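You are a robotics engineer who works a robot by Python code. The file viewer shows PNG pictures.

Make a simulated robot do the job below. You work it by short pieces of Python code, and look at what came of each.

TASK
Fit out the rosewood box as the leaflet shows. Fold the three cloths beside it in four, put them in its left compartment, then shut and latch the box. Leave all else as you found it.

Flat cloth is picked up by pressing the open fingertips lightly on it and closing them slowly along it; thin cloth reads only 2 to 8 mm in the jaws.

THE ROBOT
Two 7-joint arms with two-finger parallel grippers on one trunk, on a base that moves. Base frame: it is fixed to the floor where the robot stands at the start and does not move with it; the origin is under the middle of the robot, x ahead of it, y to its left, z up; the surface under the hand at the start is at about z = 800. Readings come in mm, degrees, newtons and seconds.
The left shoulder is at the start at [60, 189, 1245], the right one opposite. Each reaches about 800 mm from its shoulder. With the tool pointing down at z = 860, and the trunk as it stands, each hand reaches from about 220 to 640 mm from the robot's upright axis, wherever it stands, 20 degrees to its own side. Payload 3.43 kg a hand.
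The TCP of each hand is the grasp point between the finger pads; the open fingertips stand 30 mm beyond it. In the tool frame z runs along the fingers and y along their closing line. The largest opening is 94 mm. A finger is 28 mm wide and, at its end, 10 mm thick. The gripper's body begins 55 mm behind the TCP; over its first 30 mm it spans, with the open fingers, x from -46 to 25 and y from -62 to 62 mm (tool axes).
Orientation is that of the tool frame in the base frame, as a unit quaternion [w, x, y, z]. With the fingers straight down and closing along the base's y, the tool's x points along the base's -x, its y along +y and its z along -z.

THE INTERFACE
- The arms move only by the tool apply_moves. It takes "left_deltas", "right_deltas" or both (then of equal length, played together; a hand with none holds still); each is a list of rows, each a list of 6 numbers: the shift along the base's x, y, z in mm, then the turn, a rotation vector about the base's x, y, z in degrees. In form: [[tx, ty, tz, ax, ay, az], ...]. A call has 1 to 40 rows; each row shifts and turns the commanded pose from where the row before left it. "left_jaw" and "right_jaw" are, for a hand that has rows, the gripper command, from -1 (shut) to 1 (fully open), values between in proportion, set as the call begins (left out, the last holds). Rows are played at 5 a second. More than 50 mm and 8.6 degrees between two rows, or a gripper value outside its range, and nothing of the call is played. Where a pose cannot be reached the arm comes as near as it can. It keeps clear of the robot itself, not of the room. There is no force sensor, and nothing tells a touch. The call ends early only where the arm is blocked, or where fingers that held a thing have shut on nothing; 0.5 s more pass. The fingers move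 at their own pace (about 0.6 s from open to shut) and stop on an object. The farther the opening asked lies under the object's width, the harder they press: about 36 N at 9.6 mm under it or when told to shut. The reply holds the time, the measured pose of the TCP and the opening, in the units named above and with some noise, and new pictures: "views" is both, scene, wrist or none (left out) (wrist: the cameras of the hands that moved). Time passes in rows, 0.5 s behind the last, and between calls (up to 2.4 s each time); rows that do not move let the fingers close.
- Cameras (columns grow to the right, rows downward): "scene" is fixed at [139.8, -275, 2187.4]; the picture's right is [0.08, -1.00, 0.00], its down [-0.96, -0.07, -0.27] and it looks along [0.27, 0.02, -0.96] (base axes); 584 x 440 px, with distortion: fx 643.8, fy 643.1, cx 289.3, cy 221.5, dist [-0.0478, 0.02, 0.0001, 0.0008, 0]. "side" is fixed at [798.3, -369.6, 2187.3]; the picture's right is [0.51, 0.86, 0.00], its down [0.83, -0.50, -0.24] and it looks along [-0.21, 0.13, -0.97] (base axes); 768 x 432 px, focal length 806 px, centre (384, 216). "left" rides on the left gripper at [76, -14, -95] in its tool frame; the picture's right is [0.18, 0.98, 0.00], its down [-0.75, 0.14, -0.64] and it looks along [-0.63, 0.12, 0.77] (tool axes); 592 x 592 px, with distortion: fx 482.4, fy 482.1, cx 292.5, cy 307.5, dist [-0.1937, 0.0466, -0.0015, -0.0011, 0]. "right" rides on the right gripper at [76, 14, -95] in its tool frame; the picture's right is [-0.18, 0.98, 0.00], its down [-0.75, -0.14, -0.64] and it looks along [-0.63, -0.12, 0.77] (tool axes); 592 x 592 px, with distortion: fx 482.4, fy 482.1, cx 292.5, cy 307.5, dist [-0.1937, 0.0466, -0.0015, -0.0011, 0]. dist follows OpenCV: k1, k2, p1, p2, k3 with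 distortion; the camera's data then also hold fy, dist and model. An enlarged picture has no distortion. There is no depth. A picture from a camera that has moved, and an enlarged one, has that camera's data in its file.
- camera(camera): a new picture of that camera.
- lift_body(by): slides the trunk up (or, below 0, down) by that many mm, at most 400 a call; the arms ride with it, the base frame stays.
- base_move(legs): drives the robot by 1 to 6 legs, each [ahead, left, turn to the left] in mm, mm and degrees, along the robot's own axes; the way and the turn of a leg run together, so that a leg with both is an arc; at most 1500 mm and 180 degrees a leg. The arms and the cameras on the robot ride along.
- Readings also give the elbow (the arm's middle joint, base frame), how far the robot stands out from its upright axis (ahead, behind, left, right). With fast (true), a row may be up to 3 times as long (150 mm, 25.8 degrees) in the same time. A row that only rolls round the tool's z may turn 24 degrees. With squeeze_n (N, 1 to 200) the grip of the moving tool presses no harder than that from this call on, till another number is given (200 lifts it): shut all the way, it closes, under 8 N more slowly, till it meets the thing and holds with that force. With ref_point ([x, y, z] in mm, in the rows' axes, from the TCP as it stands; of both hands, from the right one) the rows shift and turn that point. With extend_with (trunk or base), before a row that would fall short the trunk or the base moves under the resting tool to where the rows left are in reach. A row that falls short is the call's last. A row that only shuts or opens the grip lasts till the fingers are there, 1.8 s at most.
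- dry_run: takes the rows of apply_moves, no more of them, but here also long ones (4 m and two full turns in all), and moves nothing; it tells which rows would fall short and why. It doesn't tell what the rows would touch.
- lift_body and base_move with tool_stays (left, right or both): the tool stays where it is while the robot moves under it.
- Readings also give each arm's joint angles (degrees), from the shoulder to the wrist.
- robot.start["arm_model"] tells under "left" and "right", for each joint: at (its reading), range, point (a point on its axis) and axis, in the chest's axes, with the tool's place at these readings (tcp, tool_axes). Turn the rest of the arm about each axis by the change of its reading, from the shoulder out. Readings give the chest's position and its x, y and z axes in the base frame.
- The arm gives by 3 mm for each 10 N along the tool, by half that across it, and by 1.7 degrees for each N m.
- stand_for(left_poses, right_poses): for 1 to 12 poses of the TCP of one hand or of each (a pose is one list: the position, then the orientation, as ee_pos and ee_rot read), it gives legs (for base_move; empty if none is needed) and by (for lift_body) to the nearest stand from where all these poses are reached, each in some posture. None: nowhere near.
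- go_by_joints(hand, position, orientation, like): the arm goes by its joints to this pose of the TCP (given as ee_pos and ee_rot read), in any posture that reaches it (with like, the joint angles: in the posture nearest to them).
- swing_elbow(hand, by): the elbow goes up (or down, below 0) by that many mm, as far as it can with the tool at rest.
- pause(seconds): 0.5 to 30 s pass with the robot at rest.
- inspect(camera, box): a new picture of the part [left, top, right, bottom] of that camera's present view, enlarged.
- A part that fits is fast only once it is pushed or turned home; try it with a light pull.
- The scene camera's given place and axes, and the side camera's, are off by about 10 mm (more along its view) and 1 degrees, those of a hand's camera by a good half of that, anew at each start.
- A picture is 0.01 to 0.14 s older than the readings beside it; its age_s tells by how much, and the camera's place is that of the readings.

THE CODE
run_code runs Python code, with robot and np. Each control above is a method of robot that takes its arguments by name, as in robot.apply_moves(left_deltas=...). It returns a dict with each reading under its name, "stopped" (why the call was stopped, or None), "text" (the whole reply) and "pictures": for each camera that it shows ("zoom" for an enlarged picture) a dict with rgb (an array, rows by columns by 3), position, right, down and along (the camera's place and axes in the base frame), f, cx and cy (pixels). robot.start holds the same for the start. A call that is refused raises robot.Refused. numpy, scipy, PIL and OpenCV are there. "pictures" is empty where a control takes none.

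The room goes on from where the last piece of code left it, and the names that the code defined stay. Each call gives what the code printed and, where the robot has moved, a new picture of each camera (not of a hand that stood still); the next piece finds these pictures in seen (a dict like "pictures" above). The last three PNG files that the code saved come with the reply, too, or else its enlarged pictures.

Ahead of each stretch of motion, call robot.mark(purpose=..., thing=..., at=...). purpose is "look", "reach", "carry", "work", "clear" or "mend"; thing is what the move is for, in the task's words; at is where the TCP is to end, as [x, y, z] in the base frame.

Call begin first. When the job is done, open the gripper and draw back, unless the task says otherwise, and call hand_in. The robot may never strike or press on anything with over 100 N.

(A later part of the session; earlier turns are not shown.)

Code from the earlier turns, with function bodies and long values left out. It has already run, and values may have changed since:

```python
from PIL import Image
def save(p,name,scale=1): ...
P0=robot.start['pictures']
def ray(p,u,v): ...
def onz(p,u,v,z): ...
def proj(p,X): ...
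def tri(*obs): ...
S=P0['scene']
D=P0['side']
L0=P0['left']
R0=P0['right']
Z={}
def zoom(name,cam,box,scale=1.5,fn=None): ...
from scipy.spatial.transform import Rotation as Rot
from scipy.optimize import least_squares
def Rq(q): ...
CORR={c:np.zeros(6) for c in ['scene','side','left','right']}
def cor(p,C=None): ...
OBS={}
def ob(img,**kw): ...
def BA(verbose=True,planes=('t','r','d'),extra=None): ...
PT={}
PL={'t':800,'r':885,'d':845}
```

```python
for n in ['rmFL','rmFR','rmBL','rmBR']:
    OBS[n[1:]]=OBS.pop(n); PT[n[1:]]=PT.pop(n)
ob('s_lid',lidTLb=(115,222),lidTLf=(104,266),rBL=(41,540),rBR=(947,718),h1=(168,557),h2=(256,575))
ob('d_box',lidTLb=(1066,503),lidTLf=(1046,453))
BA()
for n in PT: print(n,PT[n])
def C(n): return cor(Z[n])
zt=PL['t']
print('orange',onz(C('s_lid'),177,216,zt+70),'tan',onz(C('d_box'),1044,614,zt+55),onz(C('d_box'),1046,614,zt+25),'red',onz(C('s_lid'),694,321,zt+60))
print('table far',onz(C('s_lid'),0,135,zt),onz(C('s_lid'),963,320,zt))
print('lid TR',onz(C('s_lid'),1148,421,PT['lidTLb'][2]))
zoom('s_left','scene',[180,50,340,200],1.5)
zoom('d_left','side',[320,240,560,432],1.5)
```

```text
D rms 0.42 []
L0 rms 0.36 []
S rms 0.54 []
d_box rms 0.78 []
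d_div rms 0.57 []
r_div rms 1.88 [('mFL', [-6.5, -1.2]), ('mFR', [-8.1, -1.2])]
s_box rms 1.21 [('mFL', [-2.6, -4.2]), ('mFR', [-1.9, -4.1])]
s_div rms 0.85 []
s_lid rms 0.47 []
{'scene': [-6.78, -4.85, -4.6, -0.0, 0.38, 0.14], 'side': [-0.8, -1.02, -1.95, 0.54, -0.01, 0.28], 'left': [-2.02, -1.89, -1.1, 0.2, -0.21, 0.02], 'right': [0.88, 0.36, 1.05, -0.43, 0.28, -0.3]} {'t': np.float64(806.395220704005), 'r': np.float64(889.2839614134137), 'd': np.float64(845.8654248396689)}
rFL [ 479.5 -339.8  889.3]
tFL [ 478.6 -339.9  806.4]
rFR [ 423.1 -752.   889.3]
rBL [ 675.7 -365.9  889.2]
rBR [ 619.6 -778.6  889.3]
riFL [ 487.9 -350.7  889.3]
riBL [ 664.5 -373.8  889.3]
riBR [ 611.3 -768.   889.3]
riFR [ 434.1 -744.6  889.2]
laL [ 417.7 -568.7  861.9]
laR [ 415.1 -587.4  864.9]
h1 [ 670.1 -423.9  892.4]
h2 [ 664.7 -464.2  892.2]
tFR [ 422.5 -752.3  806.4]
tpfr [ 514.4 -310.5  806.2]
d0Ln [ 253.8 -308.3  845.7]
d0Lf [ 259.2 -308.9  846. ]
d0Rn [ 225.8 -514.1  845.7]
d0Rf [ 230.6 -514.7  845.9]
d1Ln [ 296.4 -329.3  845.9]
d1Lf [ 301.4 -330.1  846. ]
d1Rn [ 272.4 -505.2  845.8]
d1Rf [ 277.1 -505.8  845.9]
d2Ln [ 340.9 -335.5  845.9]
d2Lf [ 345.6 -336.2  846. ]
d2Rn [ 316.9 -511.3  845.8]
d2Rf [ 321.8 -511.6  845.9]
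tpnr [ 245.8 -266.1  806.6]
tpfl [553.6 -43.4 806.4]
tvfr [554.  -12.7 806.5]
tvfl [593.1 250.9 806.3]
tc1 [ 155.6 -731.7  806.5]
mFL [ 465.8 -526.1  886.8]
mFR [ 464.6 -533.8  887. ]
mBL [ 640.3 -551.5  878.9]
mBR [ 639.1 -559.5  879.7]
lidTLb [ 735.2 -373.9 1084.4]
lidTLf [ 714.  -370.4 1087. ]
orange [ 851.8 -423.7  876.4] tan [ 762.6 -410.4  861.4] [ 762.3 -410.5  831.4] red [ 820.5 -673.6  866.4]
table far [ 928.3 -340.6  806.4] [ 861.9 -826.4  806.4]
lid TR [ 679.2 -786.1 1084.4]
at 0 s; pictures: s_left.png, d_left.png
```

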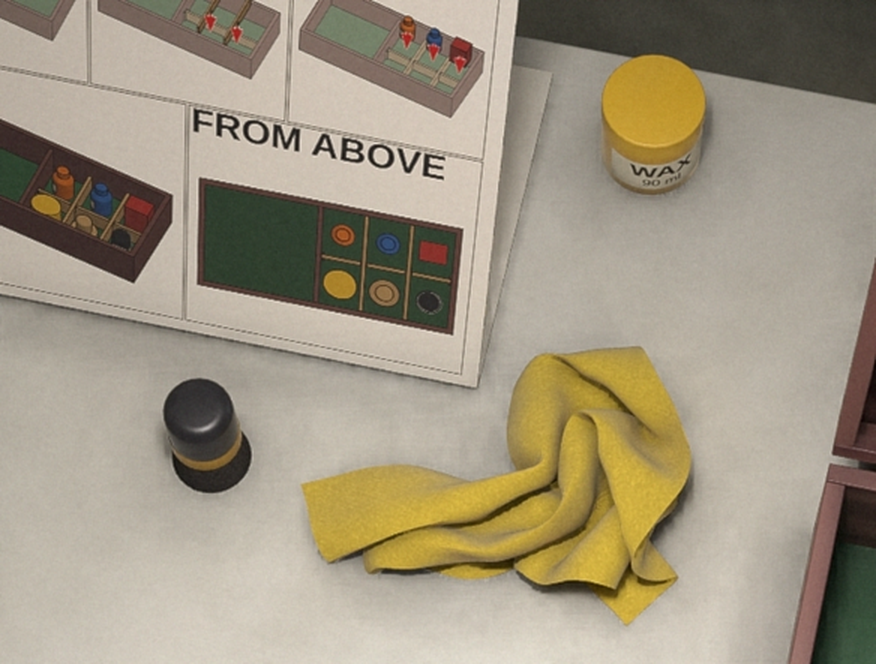

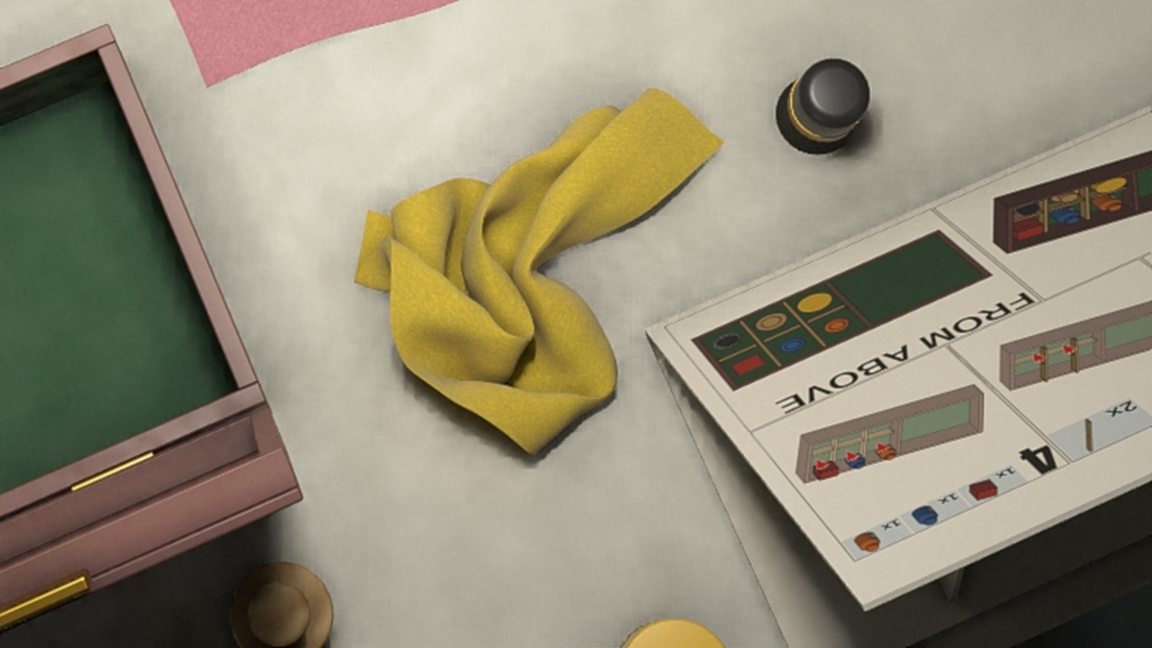

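```python
for n in ['mFL','mFR']:
    OBS[n]={'d_box':OBS[n]['d_box']}; OBS.pop(n)
BA()
def bright(name,g=0.6):
    a=(255*(Z[name]['rgb']/255.)**g).astype(np.uint8); Image.fromarray(a).save(name+'.png')
zoom('s_right','scene',[300,200,584,440],2); bright('s_right')
zoom('d_right','side',[0,0,480,270],1.5); bright('d_right')
Z['Sb']=dict(S); save((255*(S['rgb']/255.)**.6),'Sb.png',2)
```

```text
D rms 0.4 []
L0 rms 0.35 []
S rms 0.51 []
d_box rms 0.53 []
d_div rms 0.47 []
r_div rms 0.4 []
s_box rms 0.43 []
s_div rms 0.65 []
s_lid rms 0.46 []
{'scene': [-5.21, -1.38, -4.71, 0.17, 0.3, 0.21], 'side': [-3.65, -0.21, -4.05, 0.55, 0.16, 0.31], 'left': [-1.4, -1.7, -1.02, 0.18, -0.15, 0.03], 'right': [1.55, 0.96, 1.66, -0.29, 0.35, -0.39]} {'t': np.float64(805.0036944964222), 'r': np.float64(888.1928042224189), 'd': np.float64(845.235521546702)}
at 0 s; pictures: s_right.png, d_right.png, Sb.png
```

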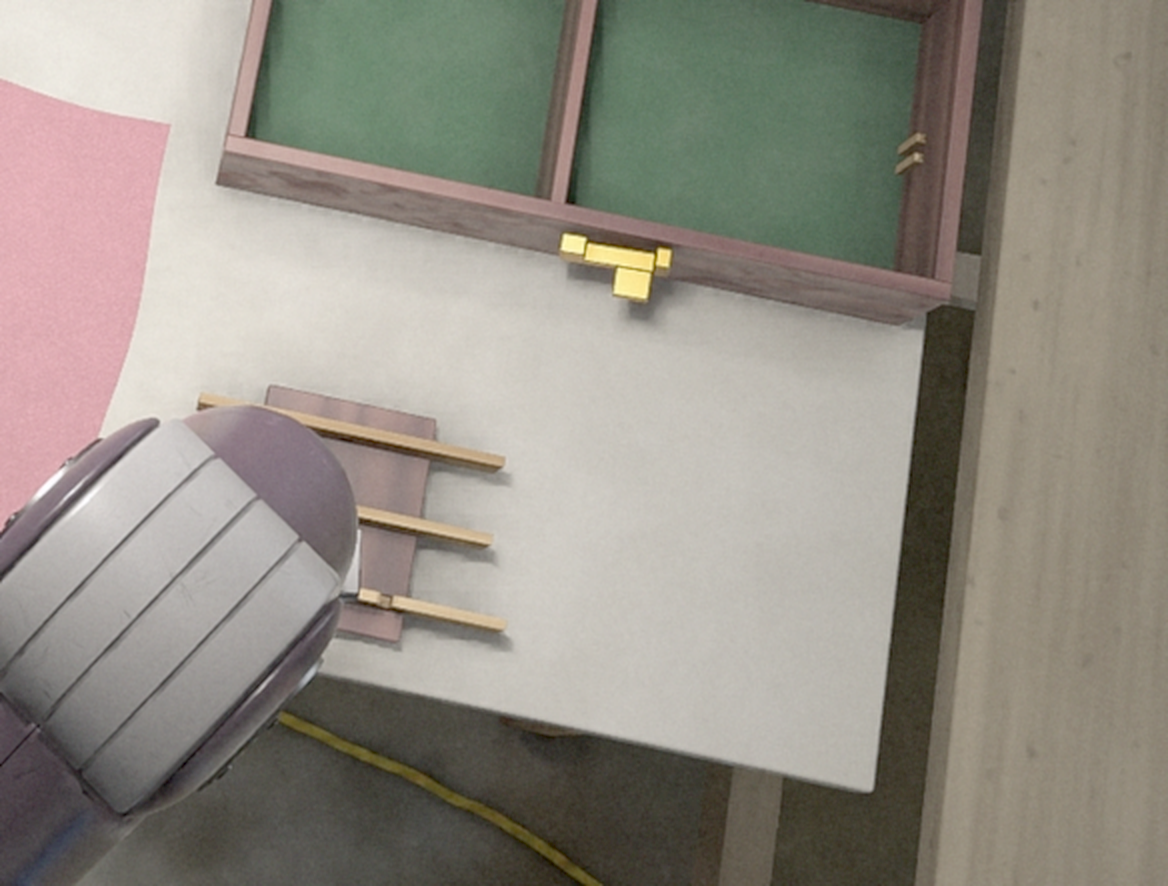

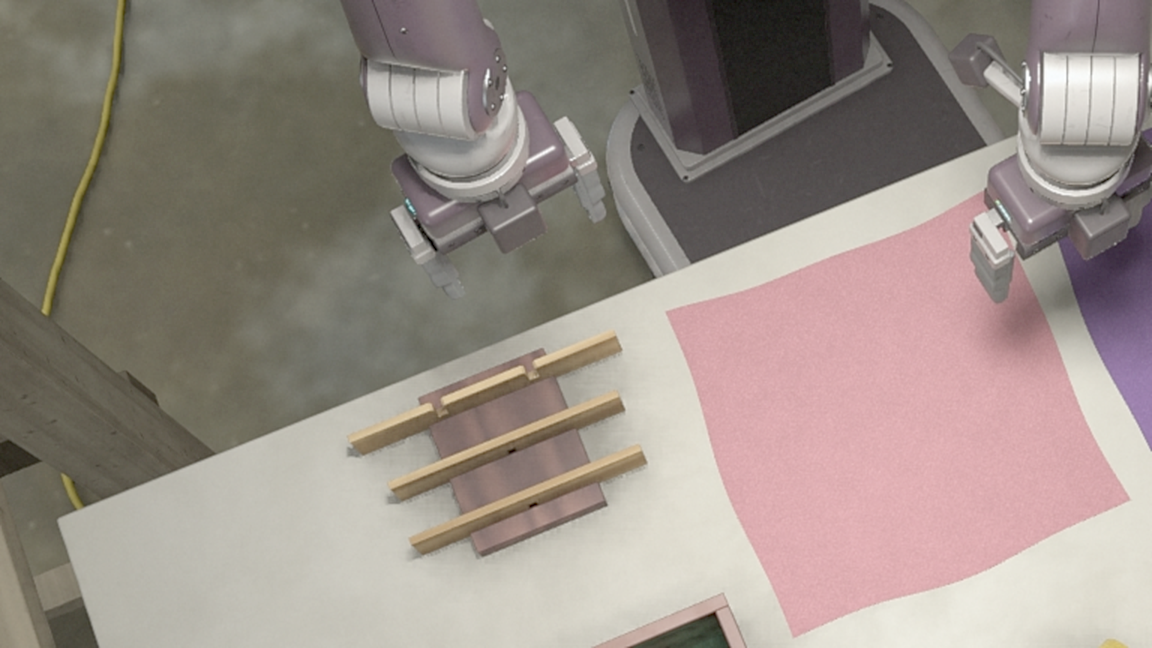

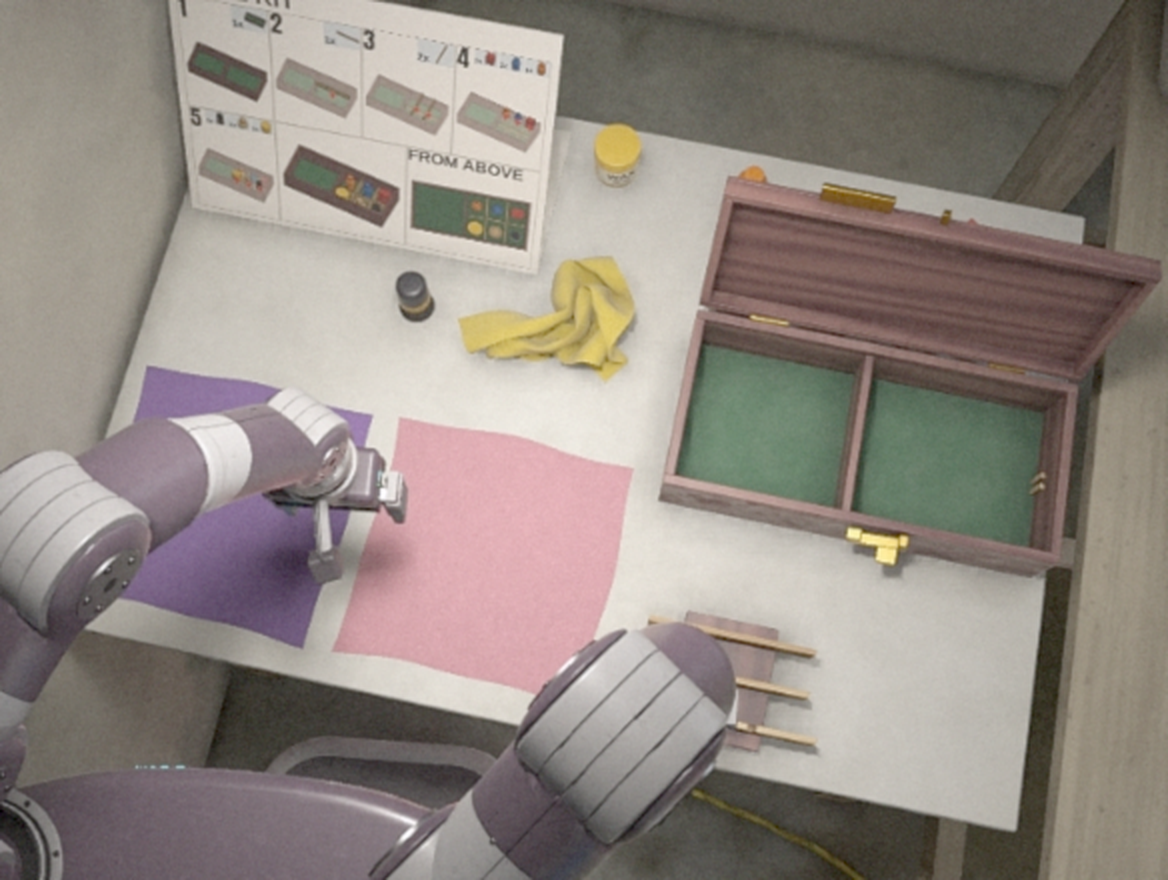

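```python
zoom('r_floor','right',[250,0,592,120],2); bright('r_floor',.55)
zoom('s_base','scene',[110,330,330,440],2); bright('s_base',.55)
zoom('d_base','side',[230,0,470,135],1.5); bright('d_base',.55)
print('strip',onz(C('R0'),440,18,20),onz(C('R0'),350,0,0))
print('cable scene',[onz(C('s_right'),*uv,0) for uv in [(280,717),(450,800),(600,885)]])
print('cable side',[onz(C('d_right'),*uv,0) for uv in [(122,0),(95,150),(47,310),(72,500)]])
for z in (0,200,400,600): print(z,'leg',[onz(C('d_right'),*uv,z) for uv in [(0,280),(215,455),(0,430),(85,505)]],'plank',onz(C('s_right'),725,830,z),onz(C('s_right'),540,725,z))
for z in (150,250,350): print(z,'base',[onz(C('d_right'),*uv,z) for uv in [(607,150),(655,277),(900,0),(1000,135),(685,182),(892,66),(630,92)]],onz(C('Sb'),190,369,z))
for z in (700,800,900,1000): print(z,'trestle',[onz(C('s_right'),*uv,z) for uv in [(1025,0),(945,885),(1008,0),(917,885)]],[onz(C('D'),*uv,z) for uv in [(0,205),(65,400)]])
```

```text
strip [340.4 -33.3  20. ] [ 281.5 -217.8    0. ]
cable scene [array([ 188.1, -463.9,    0. ]), array([ 127.5, -619.1,    0. ]), array([  65. , -753.8,    0. ])]
cable side [array([-792.2, -582.8,    0. ]), array([-622.6, -699.4,    0. ]), array([-461.5, -838.2,    0. ]), array([-229.4, -912.9,    0. ])]
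0 leg [array([-526.2, -870.5,    0. ]), array([-192.2, -745.3,    0. ]), array([-352. , -949.4,    0. ]), array([-216. , -902.4,    0. ])] plank [ 119.6 -864.6    0. ] [ 198.1 -698.4    0. ]
200 leg [array([-405.4, -825.1,  200. ]), array([-101.9, -711.3,  200. ]), array([-247.2, -896.8,  200. ]), array([-123.5, -854.1,  200. ])] plank [ 121.4 -810.4  200. ] [ 192.8 -659.3  200. ]
400 leg [array([-284.7, -779.7,  400. ]), array([ -11.6, -677.4,  400. ]), array([-142.3, -844.2,  400. ]), array([ -31. , -805.8,  400. ])] plank [ 123.2 -756.1  400. ] [ 187.4 -620.2  400. ]
600 leg [array([-163.9, -734.3,  600. ]), array([  78.7, -643.4,  600. ]), array([ -37.4, -791.6,  600. ]), array([  61.4, -757.5,  600. ])] plank [ 125.  -701.8  600. ] [ 182.1 -581.1  600. ]
150 base [array([-221. , -174.7,  150. ]), array([ -56.4, -203.8,  150. ]), array([-210.7,  211.9,  150. ]), array([ -3.1, 221.1, 150. ]), array([-139.9, -117.7,  150. ]), array([-142.5,  159.9,  150. ]), array([-271.2, -116.6,  150. ])] [230.   38.1 150. ]
250 base [array([-171.1, -184.4,  250. ]), array([ -14.6, -212.1,  250. ]), array([-161.3,  183.2,  250. ]), array([ 36.1, 192. , 250. ]), array([ -94. , -130.3,  250. ]), array([-96.5, 133.7, 250. ]), array([-218.9, -129.2,  250. ])] [225.6  23.  250. ]
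350 base [array([-121.2, -194.2,  350. ]), array([  27.2, -220.4,  350. ]), array([-112. ,  154.5,  350. ]), array([ 75.3, 162.8, 350. ]), array([ -48.1, -142.8,  350. ]), array([-50.4, 107.6, 350. ]), array([-166.6, -141.8,  350. ])] [221.2   7.9 350. ]
700 trestle [array([ 672.3, -878.2,  700. ]), array([ 103.8, -807.2,  700. ]), array([ 671.4, -866.8,  700. ]), array([ 102.6, -790.3,  700. ])] [array([  62.9, -786.8,  700. ]), array([ 458.5, -838.2,  700. ])]
800 trestle [array([ 636.6, -837.4,  800. ]), array([ 106.2, -771.2,  800. ]), array([ 635.8, -826.8,  800. ]), array([ 105.1, -755.4,  800. ])] [array([ 112.1, -759. ,  800. ]), array([ 481.2, -807. ,  800. ])]
900 trestle [array([ 600.9, -796.7,  900. ]), array([ 108.6, -735.2,  900. ]), array([ 600.1, -786.8,  900. ]), array([ 107.5, -720.5,  900. ])] [array([ 161.4, -731.3,  900. ]), array([ 503.9, -775.8,  900. ])]
1000 trestle [array([ 565.2, -755.9, 1000. ]), array([ 111. , -699.1, 1000. ]), array([ 564.5, -746.8, 1000. ]), array([ 110. , -685.7, 1000. ])] [array([ 210.6, -703.6, 1000. ]), array([ 526.6, -744.6, 1000. ])]
at 0 s; pictures: r_floor.png, s_base.png, d_base.png
```

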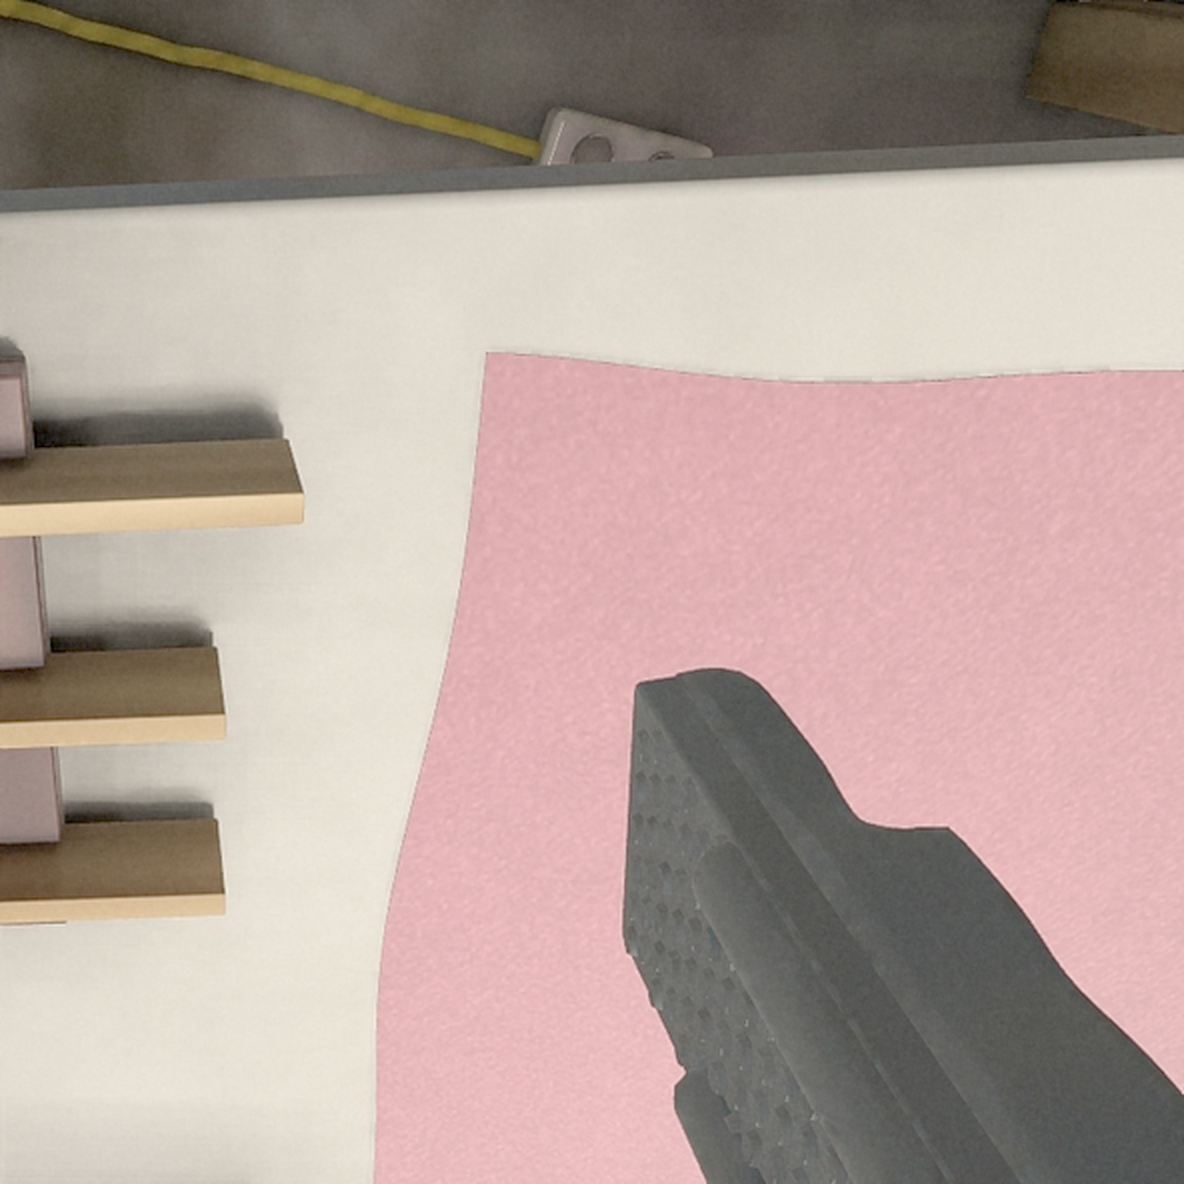

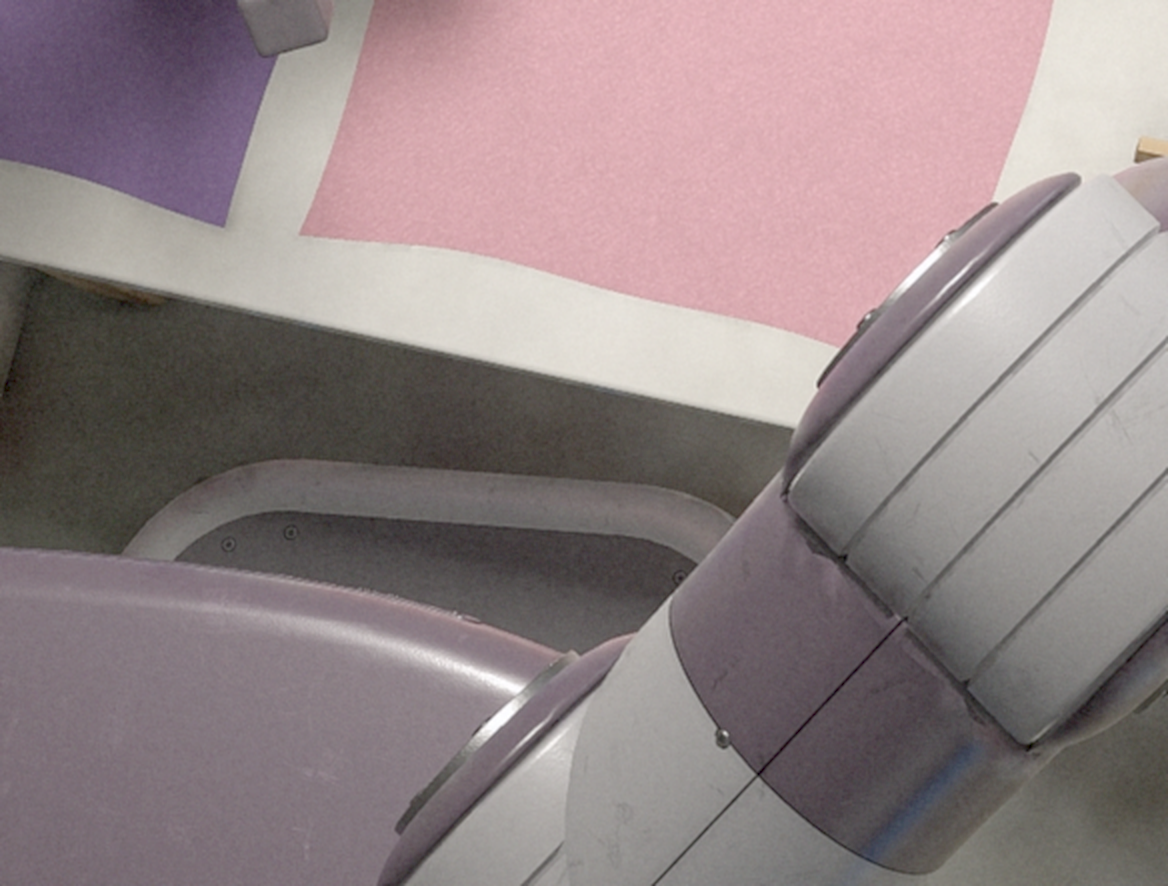

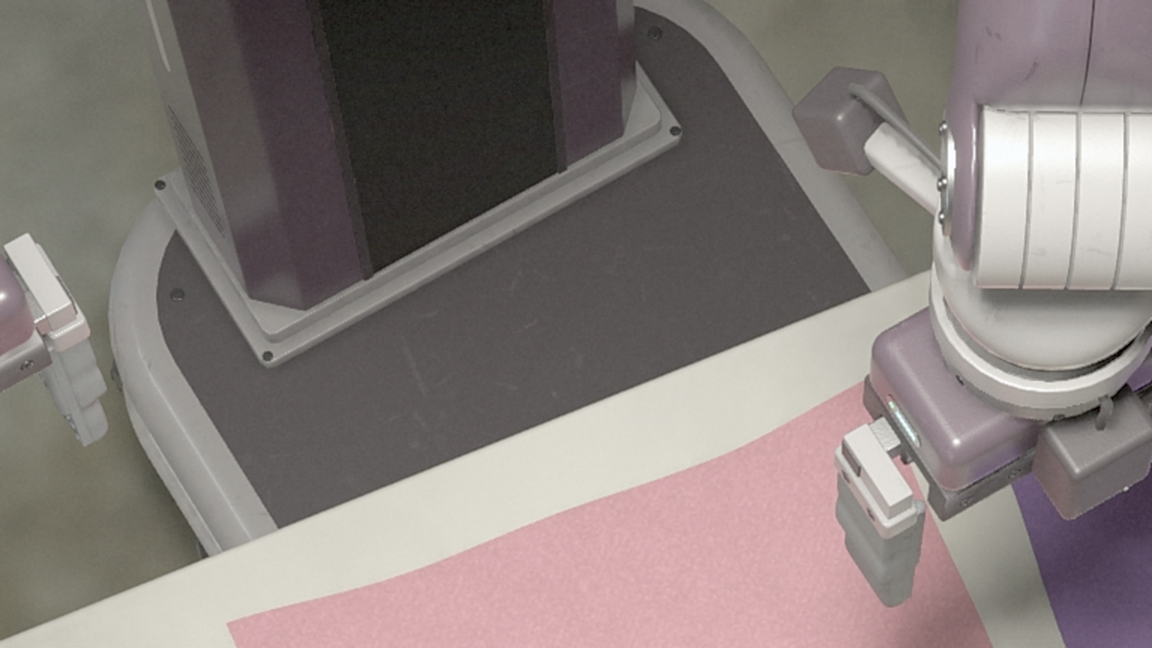

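```python
zoom('s_guide','scene',[495,220,545,258],1.5)
zoom('d_guide','side',[70,385,134,421],1.3)
zoom('r_notch','right',[95,85,275,265],1.8)
```

```text
at 0 s; pictures: s_guide.png, d_guide.png, r_notch.png
```

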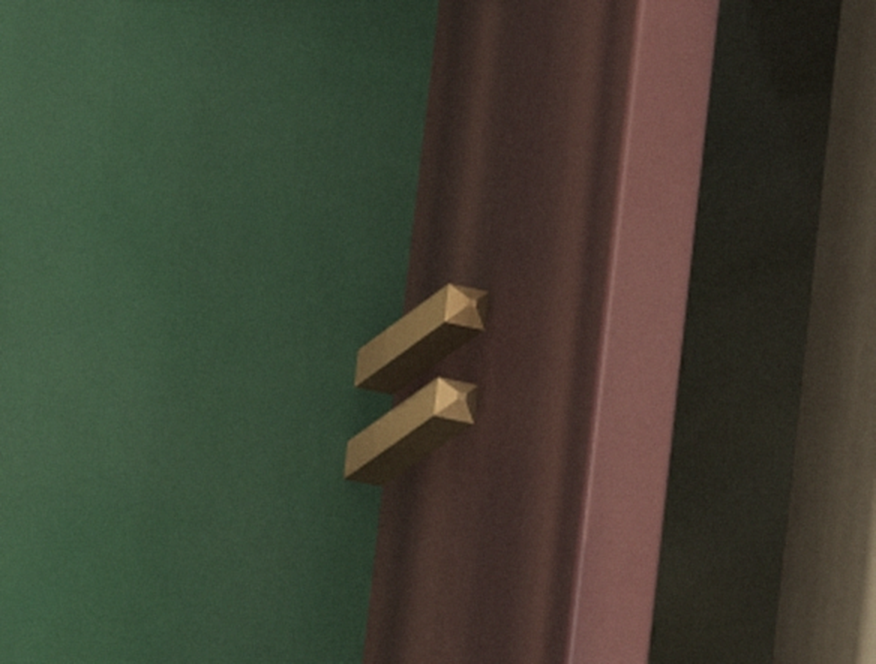

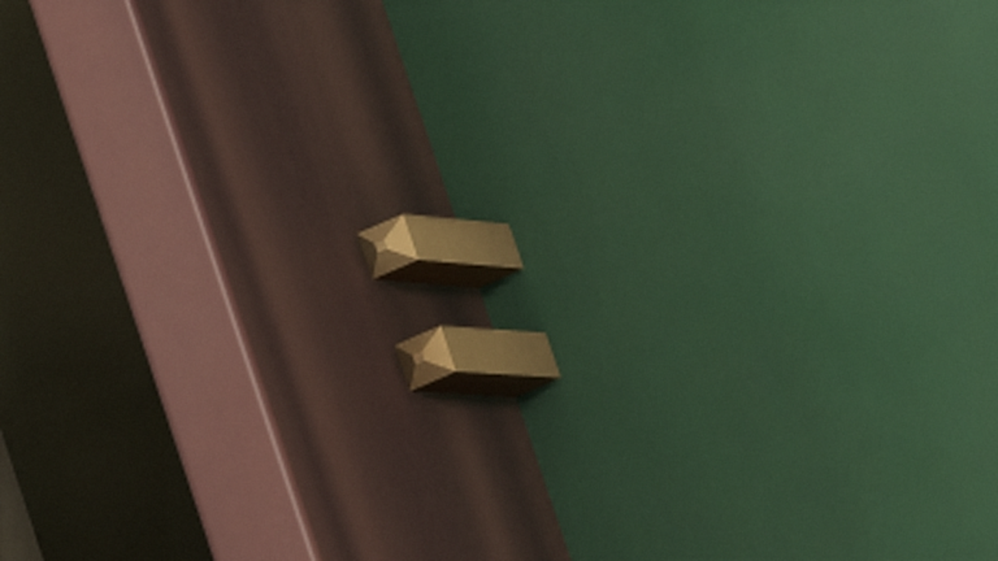

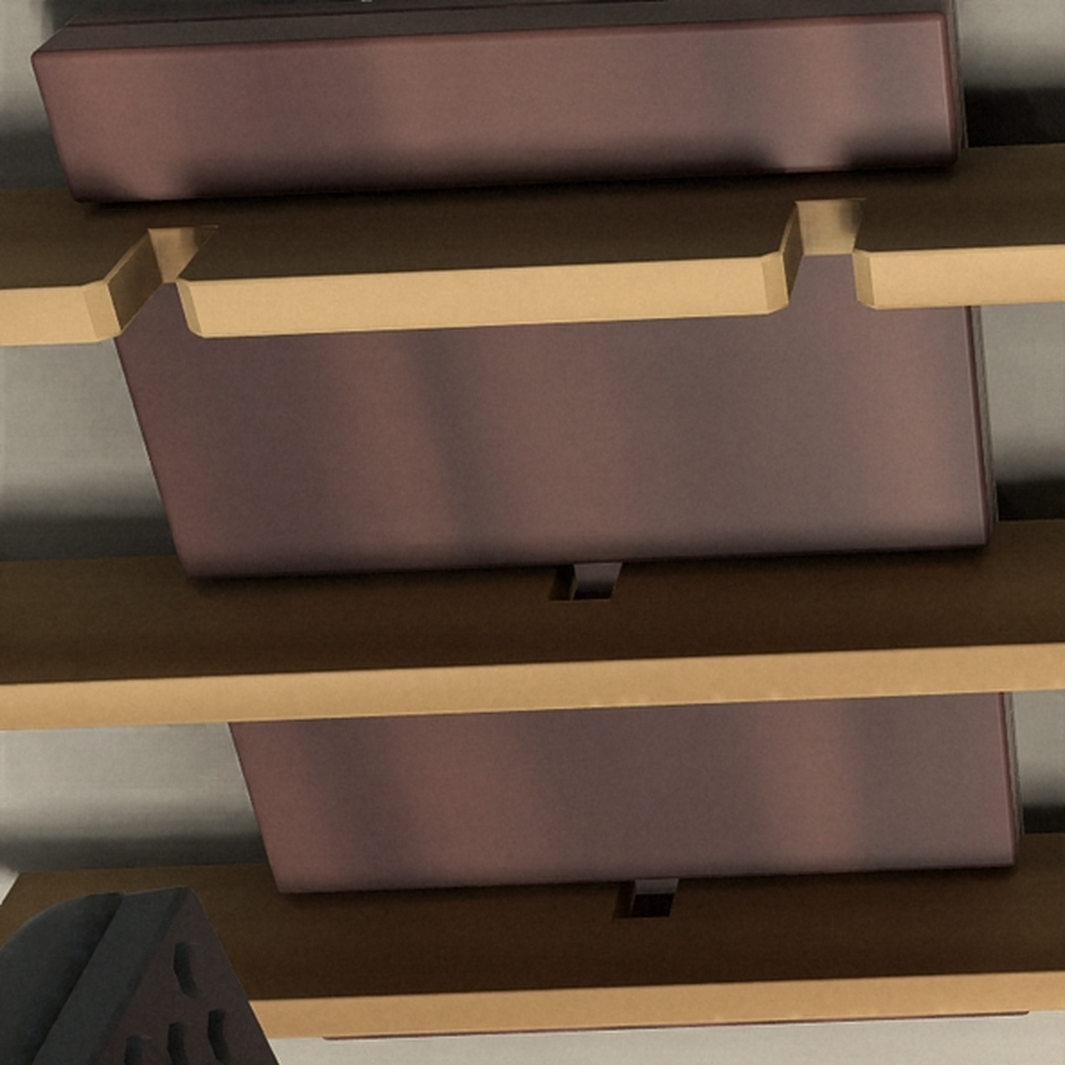

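```python
ob('s_guide',gRf=(471,304),gRn=(460,397),fRfn=(355,386),fRff=(359,352),fRnn=(344,477),fRnf=(348,443))
ob('d_guide',gRn=(381,246),gRf=(420,357),fRnn=(508,224),fRnf=(523,268),fRfn=(545,333),fRff=(560,376))
ob('d_div',b0L=(823,131),b0R=(284,349),b1L=(829,257),b1R=(363,444))
PL['f']=815
BA(planes=('t','r','d','f'))
def setbox():
    global TH,EU,EV,BO
    a=[np.arctan2(*(PT[b]-PT[a_])[[1,0]]) for a_,b in (('rFR','rFL'),('rBR','rBL'))]
    TH=np.degrees(np.mean(a))-90
    EU=np.array([np.cos(np.radians(TH)),np.sin(np.radians(TH)),0]);EV=np.array([-EU[1],EU[0],0]); BO=PT['rFL']*[1,1,0]
setbox()
def toB(X): X=np.array(X,float); return np.array([(X-BO)@EU,(X-BO)@EV,X[2]])
def W(u,v,z): return BO+u*EU+v*EV+np.array([0,0,z])
print(TH,BO)
for n in PT:
    if n[0]!='b': print(n,toB(PT[n]))
def onplane(p,u,v,P,n):
    o,d=ray(p,u,v); return o+d*((np.array(P)-o)@n)/(d@n)
for n,f in (('b0L','d0Lf'),('b0R','d0Rf'),('b1L','d1Lf'),('b1R','d1Rf')):
    print(n,toB(onplane(C('d_div'),*OBS[n]['d_div'],PT[f],EU))); OBS.pop(n)
for uv in [(148,229),(218,226),(797,200),(865,198),(82,287),(188,281),(761,257),(872,250)]: print('notch0',toB(onplane(C('r_notch'),*uv,PT['d0Ln'],EU)))
for uv in [(549,601),(611,599),(187,576),(988,545)]: print('notch1',toB(onplane(C('r_notch'),*uv,PT['d1Ln'],EU)))
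for uv in [(614,918),(671,916)]: print('notch2',toB(onplane(C('r_notch'),*uv,PT['d2Ln'],EU)))
```

```text
D rms 0.39 []
L0 rms 0.34 []
S rms 0.5 []
d_box rms 0.59 []
d_div rms 0.4 []
d_guide rms 0.33 []
r_div rms 0.4 []
s_box rms 0.47 []
s_div rms 0.63 []
s_guide rms 0.4 []
s_lid rms 0.5 []
{'scene': [-3.39, -1.52, -4.83, 0.17, 0.22, 0.23], 'side': [-4.04, -1.43, -4.7, 0.49, 0.2, 0.34], 'left': [-1.23, -1.66, -0.99, 0.18, -0.13, 0.03], 'right': [1.77, 1.0, 1.98, -0.26, 0.35, -0.37]} {'t': np.float64(804.3992159276279), 'r': np.float64(887.7374953973), 'd': np.float64(844.7626992525159), 'f': np.float64(809.708653121969)}
-7.86822812776478 [ 480.4 -338.8    0. ]
rFL [  0.    0.  887.8]
tFL [ -0.6   0.  804.3]
rFR [   0.  -416.7  887.8]
rBL [198.4   0.4 887.7]
rBR [ 198.4 -416.2  887.7]
riFL [  9.8  -9.6 887.8]
riBL [188.4  -9.  887.8]
riBR [ 188.7 -406.8  887.7]
riFR [   9.9 -408.   887.7]
laL [ -30.1 -235.7  860.3]
laR [ -30.2 -254.7  863.3]
h1 [200.7 -58.  890.8]
h2 [200.9 -98.7 890.5]
tFR [  -0.3 -416.6  804.4]
tpfr [ 30.7  34.2 804.1]
d0Ln [-228.1    0.5  844.5]
d0Lf [-222.7    0.7  844.9]
d0Rn [-227.6 -207.4  844.7]
d0Rf [-222.7 -207.4  844.9]
d1Ln [-183.   -14.5  844.7]
d1Lf [-178.   -14.6  844.9]
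d1Rn [-182.7 -192.3  844.7]
d1Rf [-177.9 -192.2  844.8]
d2Ln [-138.1  -14.5  844.8]
d2Lf [-133.3  -14.7  844.8]
d2Rn [-137.8 -192.2  844.7]
d2Rf [-133.  -192.   844.8]
tpnr [-242.    41.4  804.6]
tpfl [ 33.5 304.4 804.4]
tvfr [ 29.7 335.1 804.5]
tvfl [ 32.8 602.8 804.3]
tc1 [-267.8 -432.6  804.5]
mFL [  11.2 -187.6  886.8]
mFR [  11.  -195.4  887. ]
mBL [ 188.4 -188.6  877.1]
mBR [ 188.4 -196.7  877.9]
lidTLb [ 258.3   -0.1 1083.2]
lidTLf [ 236.7    0.5 1085.8]
gRf [ 105.7 -405.   844.3]
gRn [  93.3 -405.1  844.4]
fRfn [ 103.2 -402.5  809.8]
fRff [ 108.  -402.6  809.6]
fRnn [  90.9 -402.5  809.9]
fRnf [  95.7 -402.6  809.6]
b0L [-222.7    0.1  809.9]
b0R [-222.7 -207.3  808.7]
b1L [-178.   -15.4  807.2]
b1R [-177.9 -193.   809.2]
notch0 [-228.1 -144.4  825. ]
notch0 [-228.1 -136.5  825.1]
notch0 [-228.1  -71.7  824.9]
notch0 [-228.1  -64.1  825.2]
notch0 [-228.1 -146.   843.7]
notch0 [-228.1 -134.7  843.3]
notch0 [-228.1  -73.6  843.6]
notch0 [-228.1  -61.9  842.9]
notch1 [-183.  -107.7  826.6]
notch1 [-183.  -100.1  826.8]
notch1 [-183.  -155.6  815. ]
notch1 [-183.   -54.5  815.5]
notch2 [-138.1 -107.6  826.7]
notch2 [-138.1  -99.9  826.8]
at 0 s; pictures: none, as the robot has not moved
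```

```python
ST=dict(robot.start); CMD={}
RD=Rot.from_quat([0,1,0,0])
def sync(h):
    CMD[h]=(np.array(ST[h+'_ee_pos'],float),Rq(ST[h+'_ee_rot']))
sync('left');sync('right')
def RB(yaw=0,tilt=0,tdir=0):
    """tool down, turned by yaw in the box frame; fingers lean by tilt toward the box-frame direction tdir"""
    R=Rot.from_euler('z',TH+yaw,degrees=True)*RD
    a=np.radians(TH+tdir); ax=np.array([np.sin(a),-np.cos(a),0])
    return Rot.from_rotvec(ax*np.radians(tilt))*R
def q4(R): x,y,z,w=R.as_quat(); return [w,x,y,z]
def report(r,hands=('left','right')):
    if r.get('stopped'): print('STOPPED',r['stopped'])
    for h in hands:
        p=np.array(r[h+'_ee_pos']);R=Rq(r[h+'_ee_rot'])
        print(h,'B',toB(p),'err',p-CMD[h][0],np.degrees((R*CMD[h][1].inv()).as_rotvec()),'open',r[h+'_opening'],'q',np.array(r[h+'_joint angles']),'elbowB',toB(r[h+'_elbow']))
    x,y,hd=r['robot x, y, heading']; print('t',r['time'],'baseB',toB([x,y,0])[:2],round(hd-TH,1),'chest z',r['chest position'][2])
def upd(r):
    ST.update({k:v for k,v in r.items() if k!='pictures'})
def drive(u,v,hd=0,**kw):
    x,y,h=ST['robot x, y, heading']; d=(W(u,v,0)-[x,y,0])[:2]; t=TH+hd-h
    a=np.radians(h+t/2); s=np.sinc(np.radians(t)/2/np.pi)
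    leg=[float((d[0]*np.cos(a)+d[1]*np.sin(a))/s),float((-d[0]*np.sin(a)+d[1]*np.cos(a))/s),float(t)]
    print('leg',np.array(leg)); r=robot.base_move(legs=[leg],**kw); upd(r); sync('left');sync('right'); report(r); return r
robot.mark(purpose='reach',thing='long divider',at=W(-225,-103,857).tolist())
r=drive(-450,-40,0)
print(r['text'])
```

```text
leg [  52.1 -312.7   -7.7]
left B [ -36.8  -69.1 1005.1] err [0. 0. 0.] [0. 0. 0.] open 94.1 q [-31.9  38.2  18.5  93.3   0.4  30.5  31.8] elbowB [-176.8   19.7 1427.8]
right B [-212.9 -378.3 1030.4] err [0. 0. 0.] [0. 0. 0.] open 94.1 q [ 40.9  11.1  29.  132.1   0.1   8.2 -40.9] elbowB [-266.8 -330.9 1500. ]
t 2.6 baseB [-448.5  -38.6] 0.5 chest z 1245.0
time: 2.6
left_ee_pos: [434.5, -402.2, 1005.1]
left_ee_rot: [-0.005, 0.064, 0.998, 0.002]
left_opening: 94.1
left_joint angles: [-31.9, 38.2, 18.5, 93.3, 0.4, 30.5, 31.8]
left_elbow: [308.0, -295.1, 1427.8]
right_ee_pos: [217.7, -684.4, 1030.4]
right_ee_rot: [-0.003, 0.067, 0.998, 0.004]
right_opening: 94.1
right_joint angles: [40.9, 11.1, 29.0, 132.1, 0.1, 8.2, -40.9]
right_elbow: [170.8, -630.0, 1500.0]
trunk travel left (down, up): [-817.0, 173.0]
robot x, y, heading: [30.8, -315.6, -7.4]
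stands out: [470.0, 240.0, 280.0, 400.0]
chest position: [32.1, -318.3, 1245.0]
chest axes: [[0.9912, -0.1325, -0.0012], [0.1325, 0.9912, 0.0021], [0.0009, -0.0023, 1.0]]
at 3 s; pictures: scene, right, left, side
```

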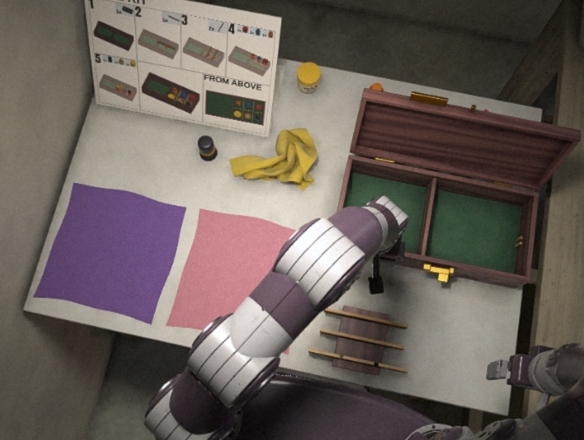

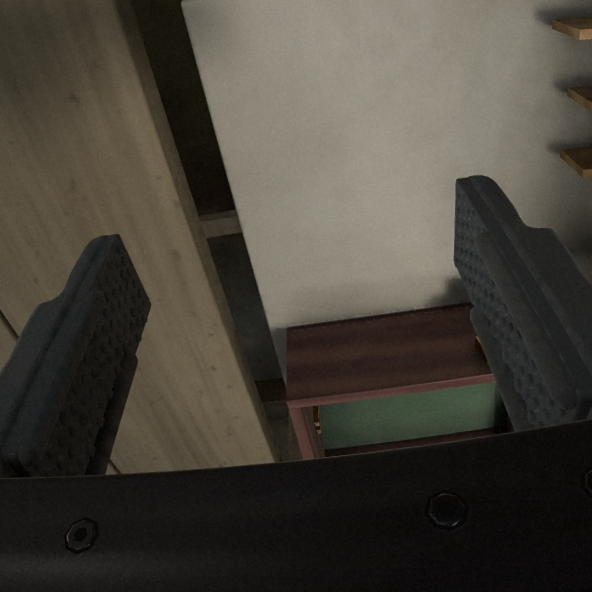

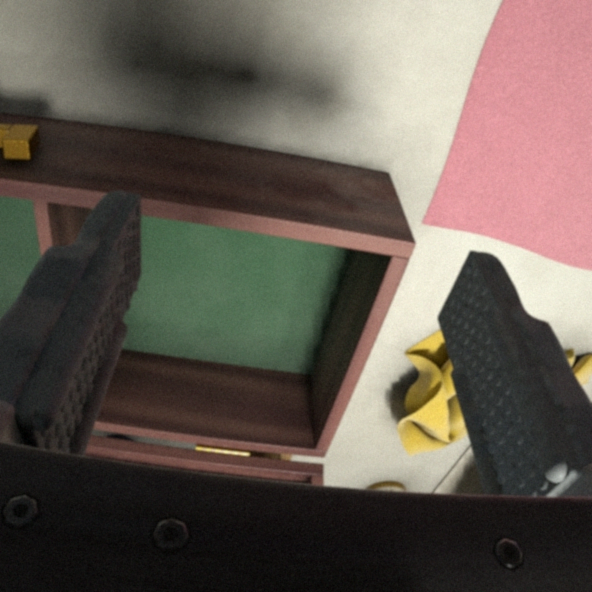

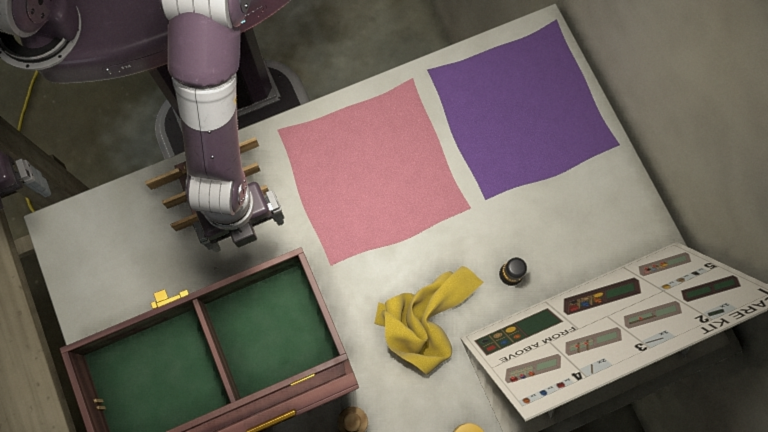

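```python
zoom('l1','left',[0,60,480,540],2)
zoom('r1','right',[150,0,592,470],2)
zoom('d_cloth','side',[265,0,635,275],1.5)
```

```text
at 3 s; pictures: l1.png, r1.png, d_cloth.png
```

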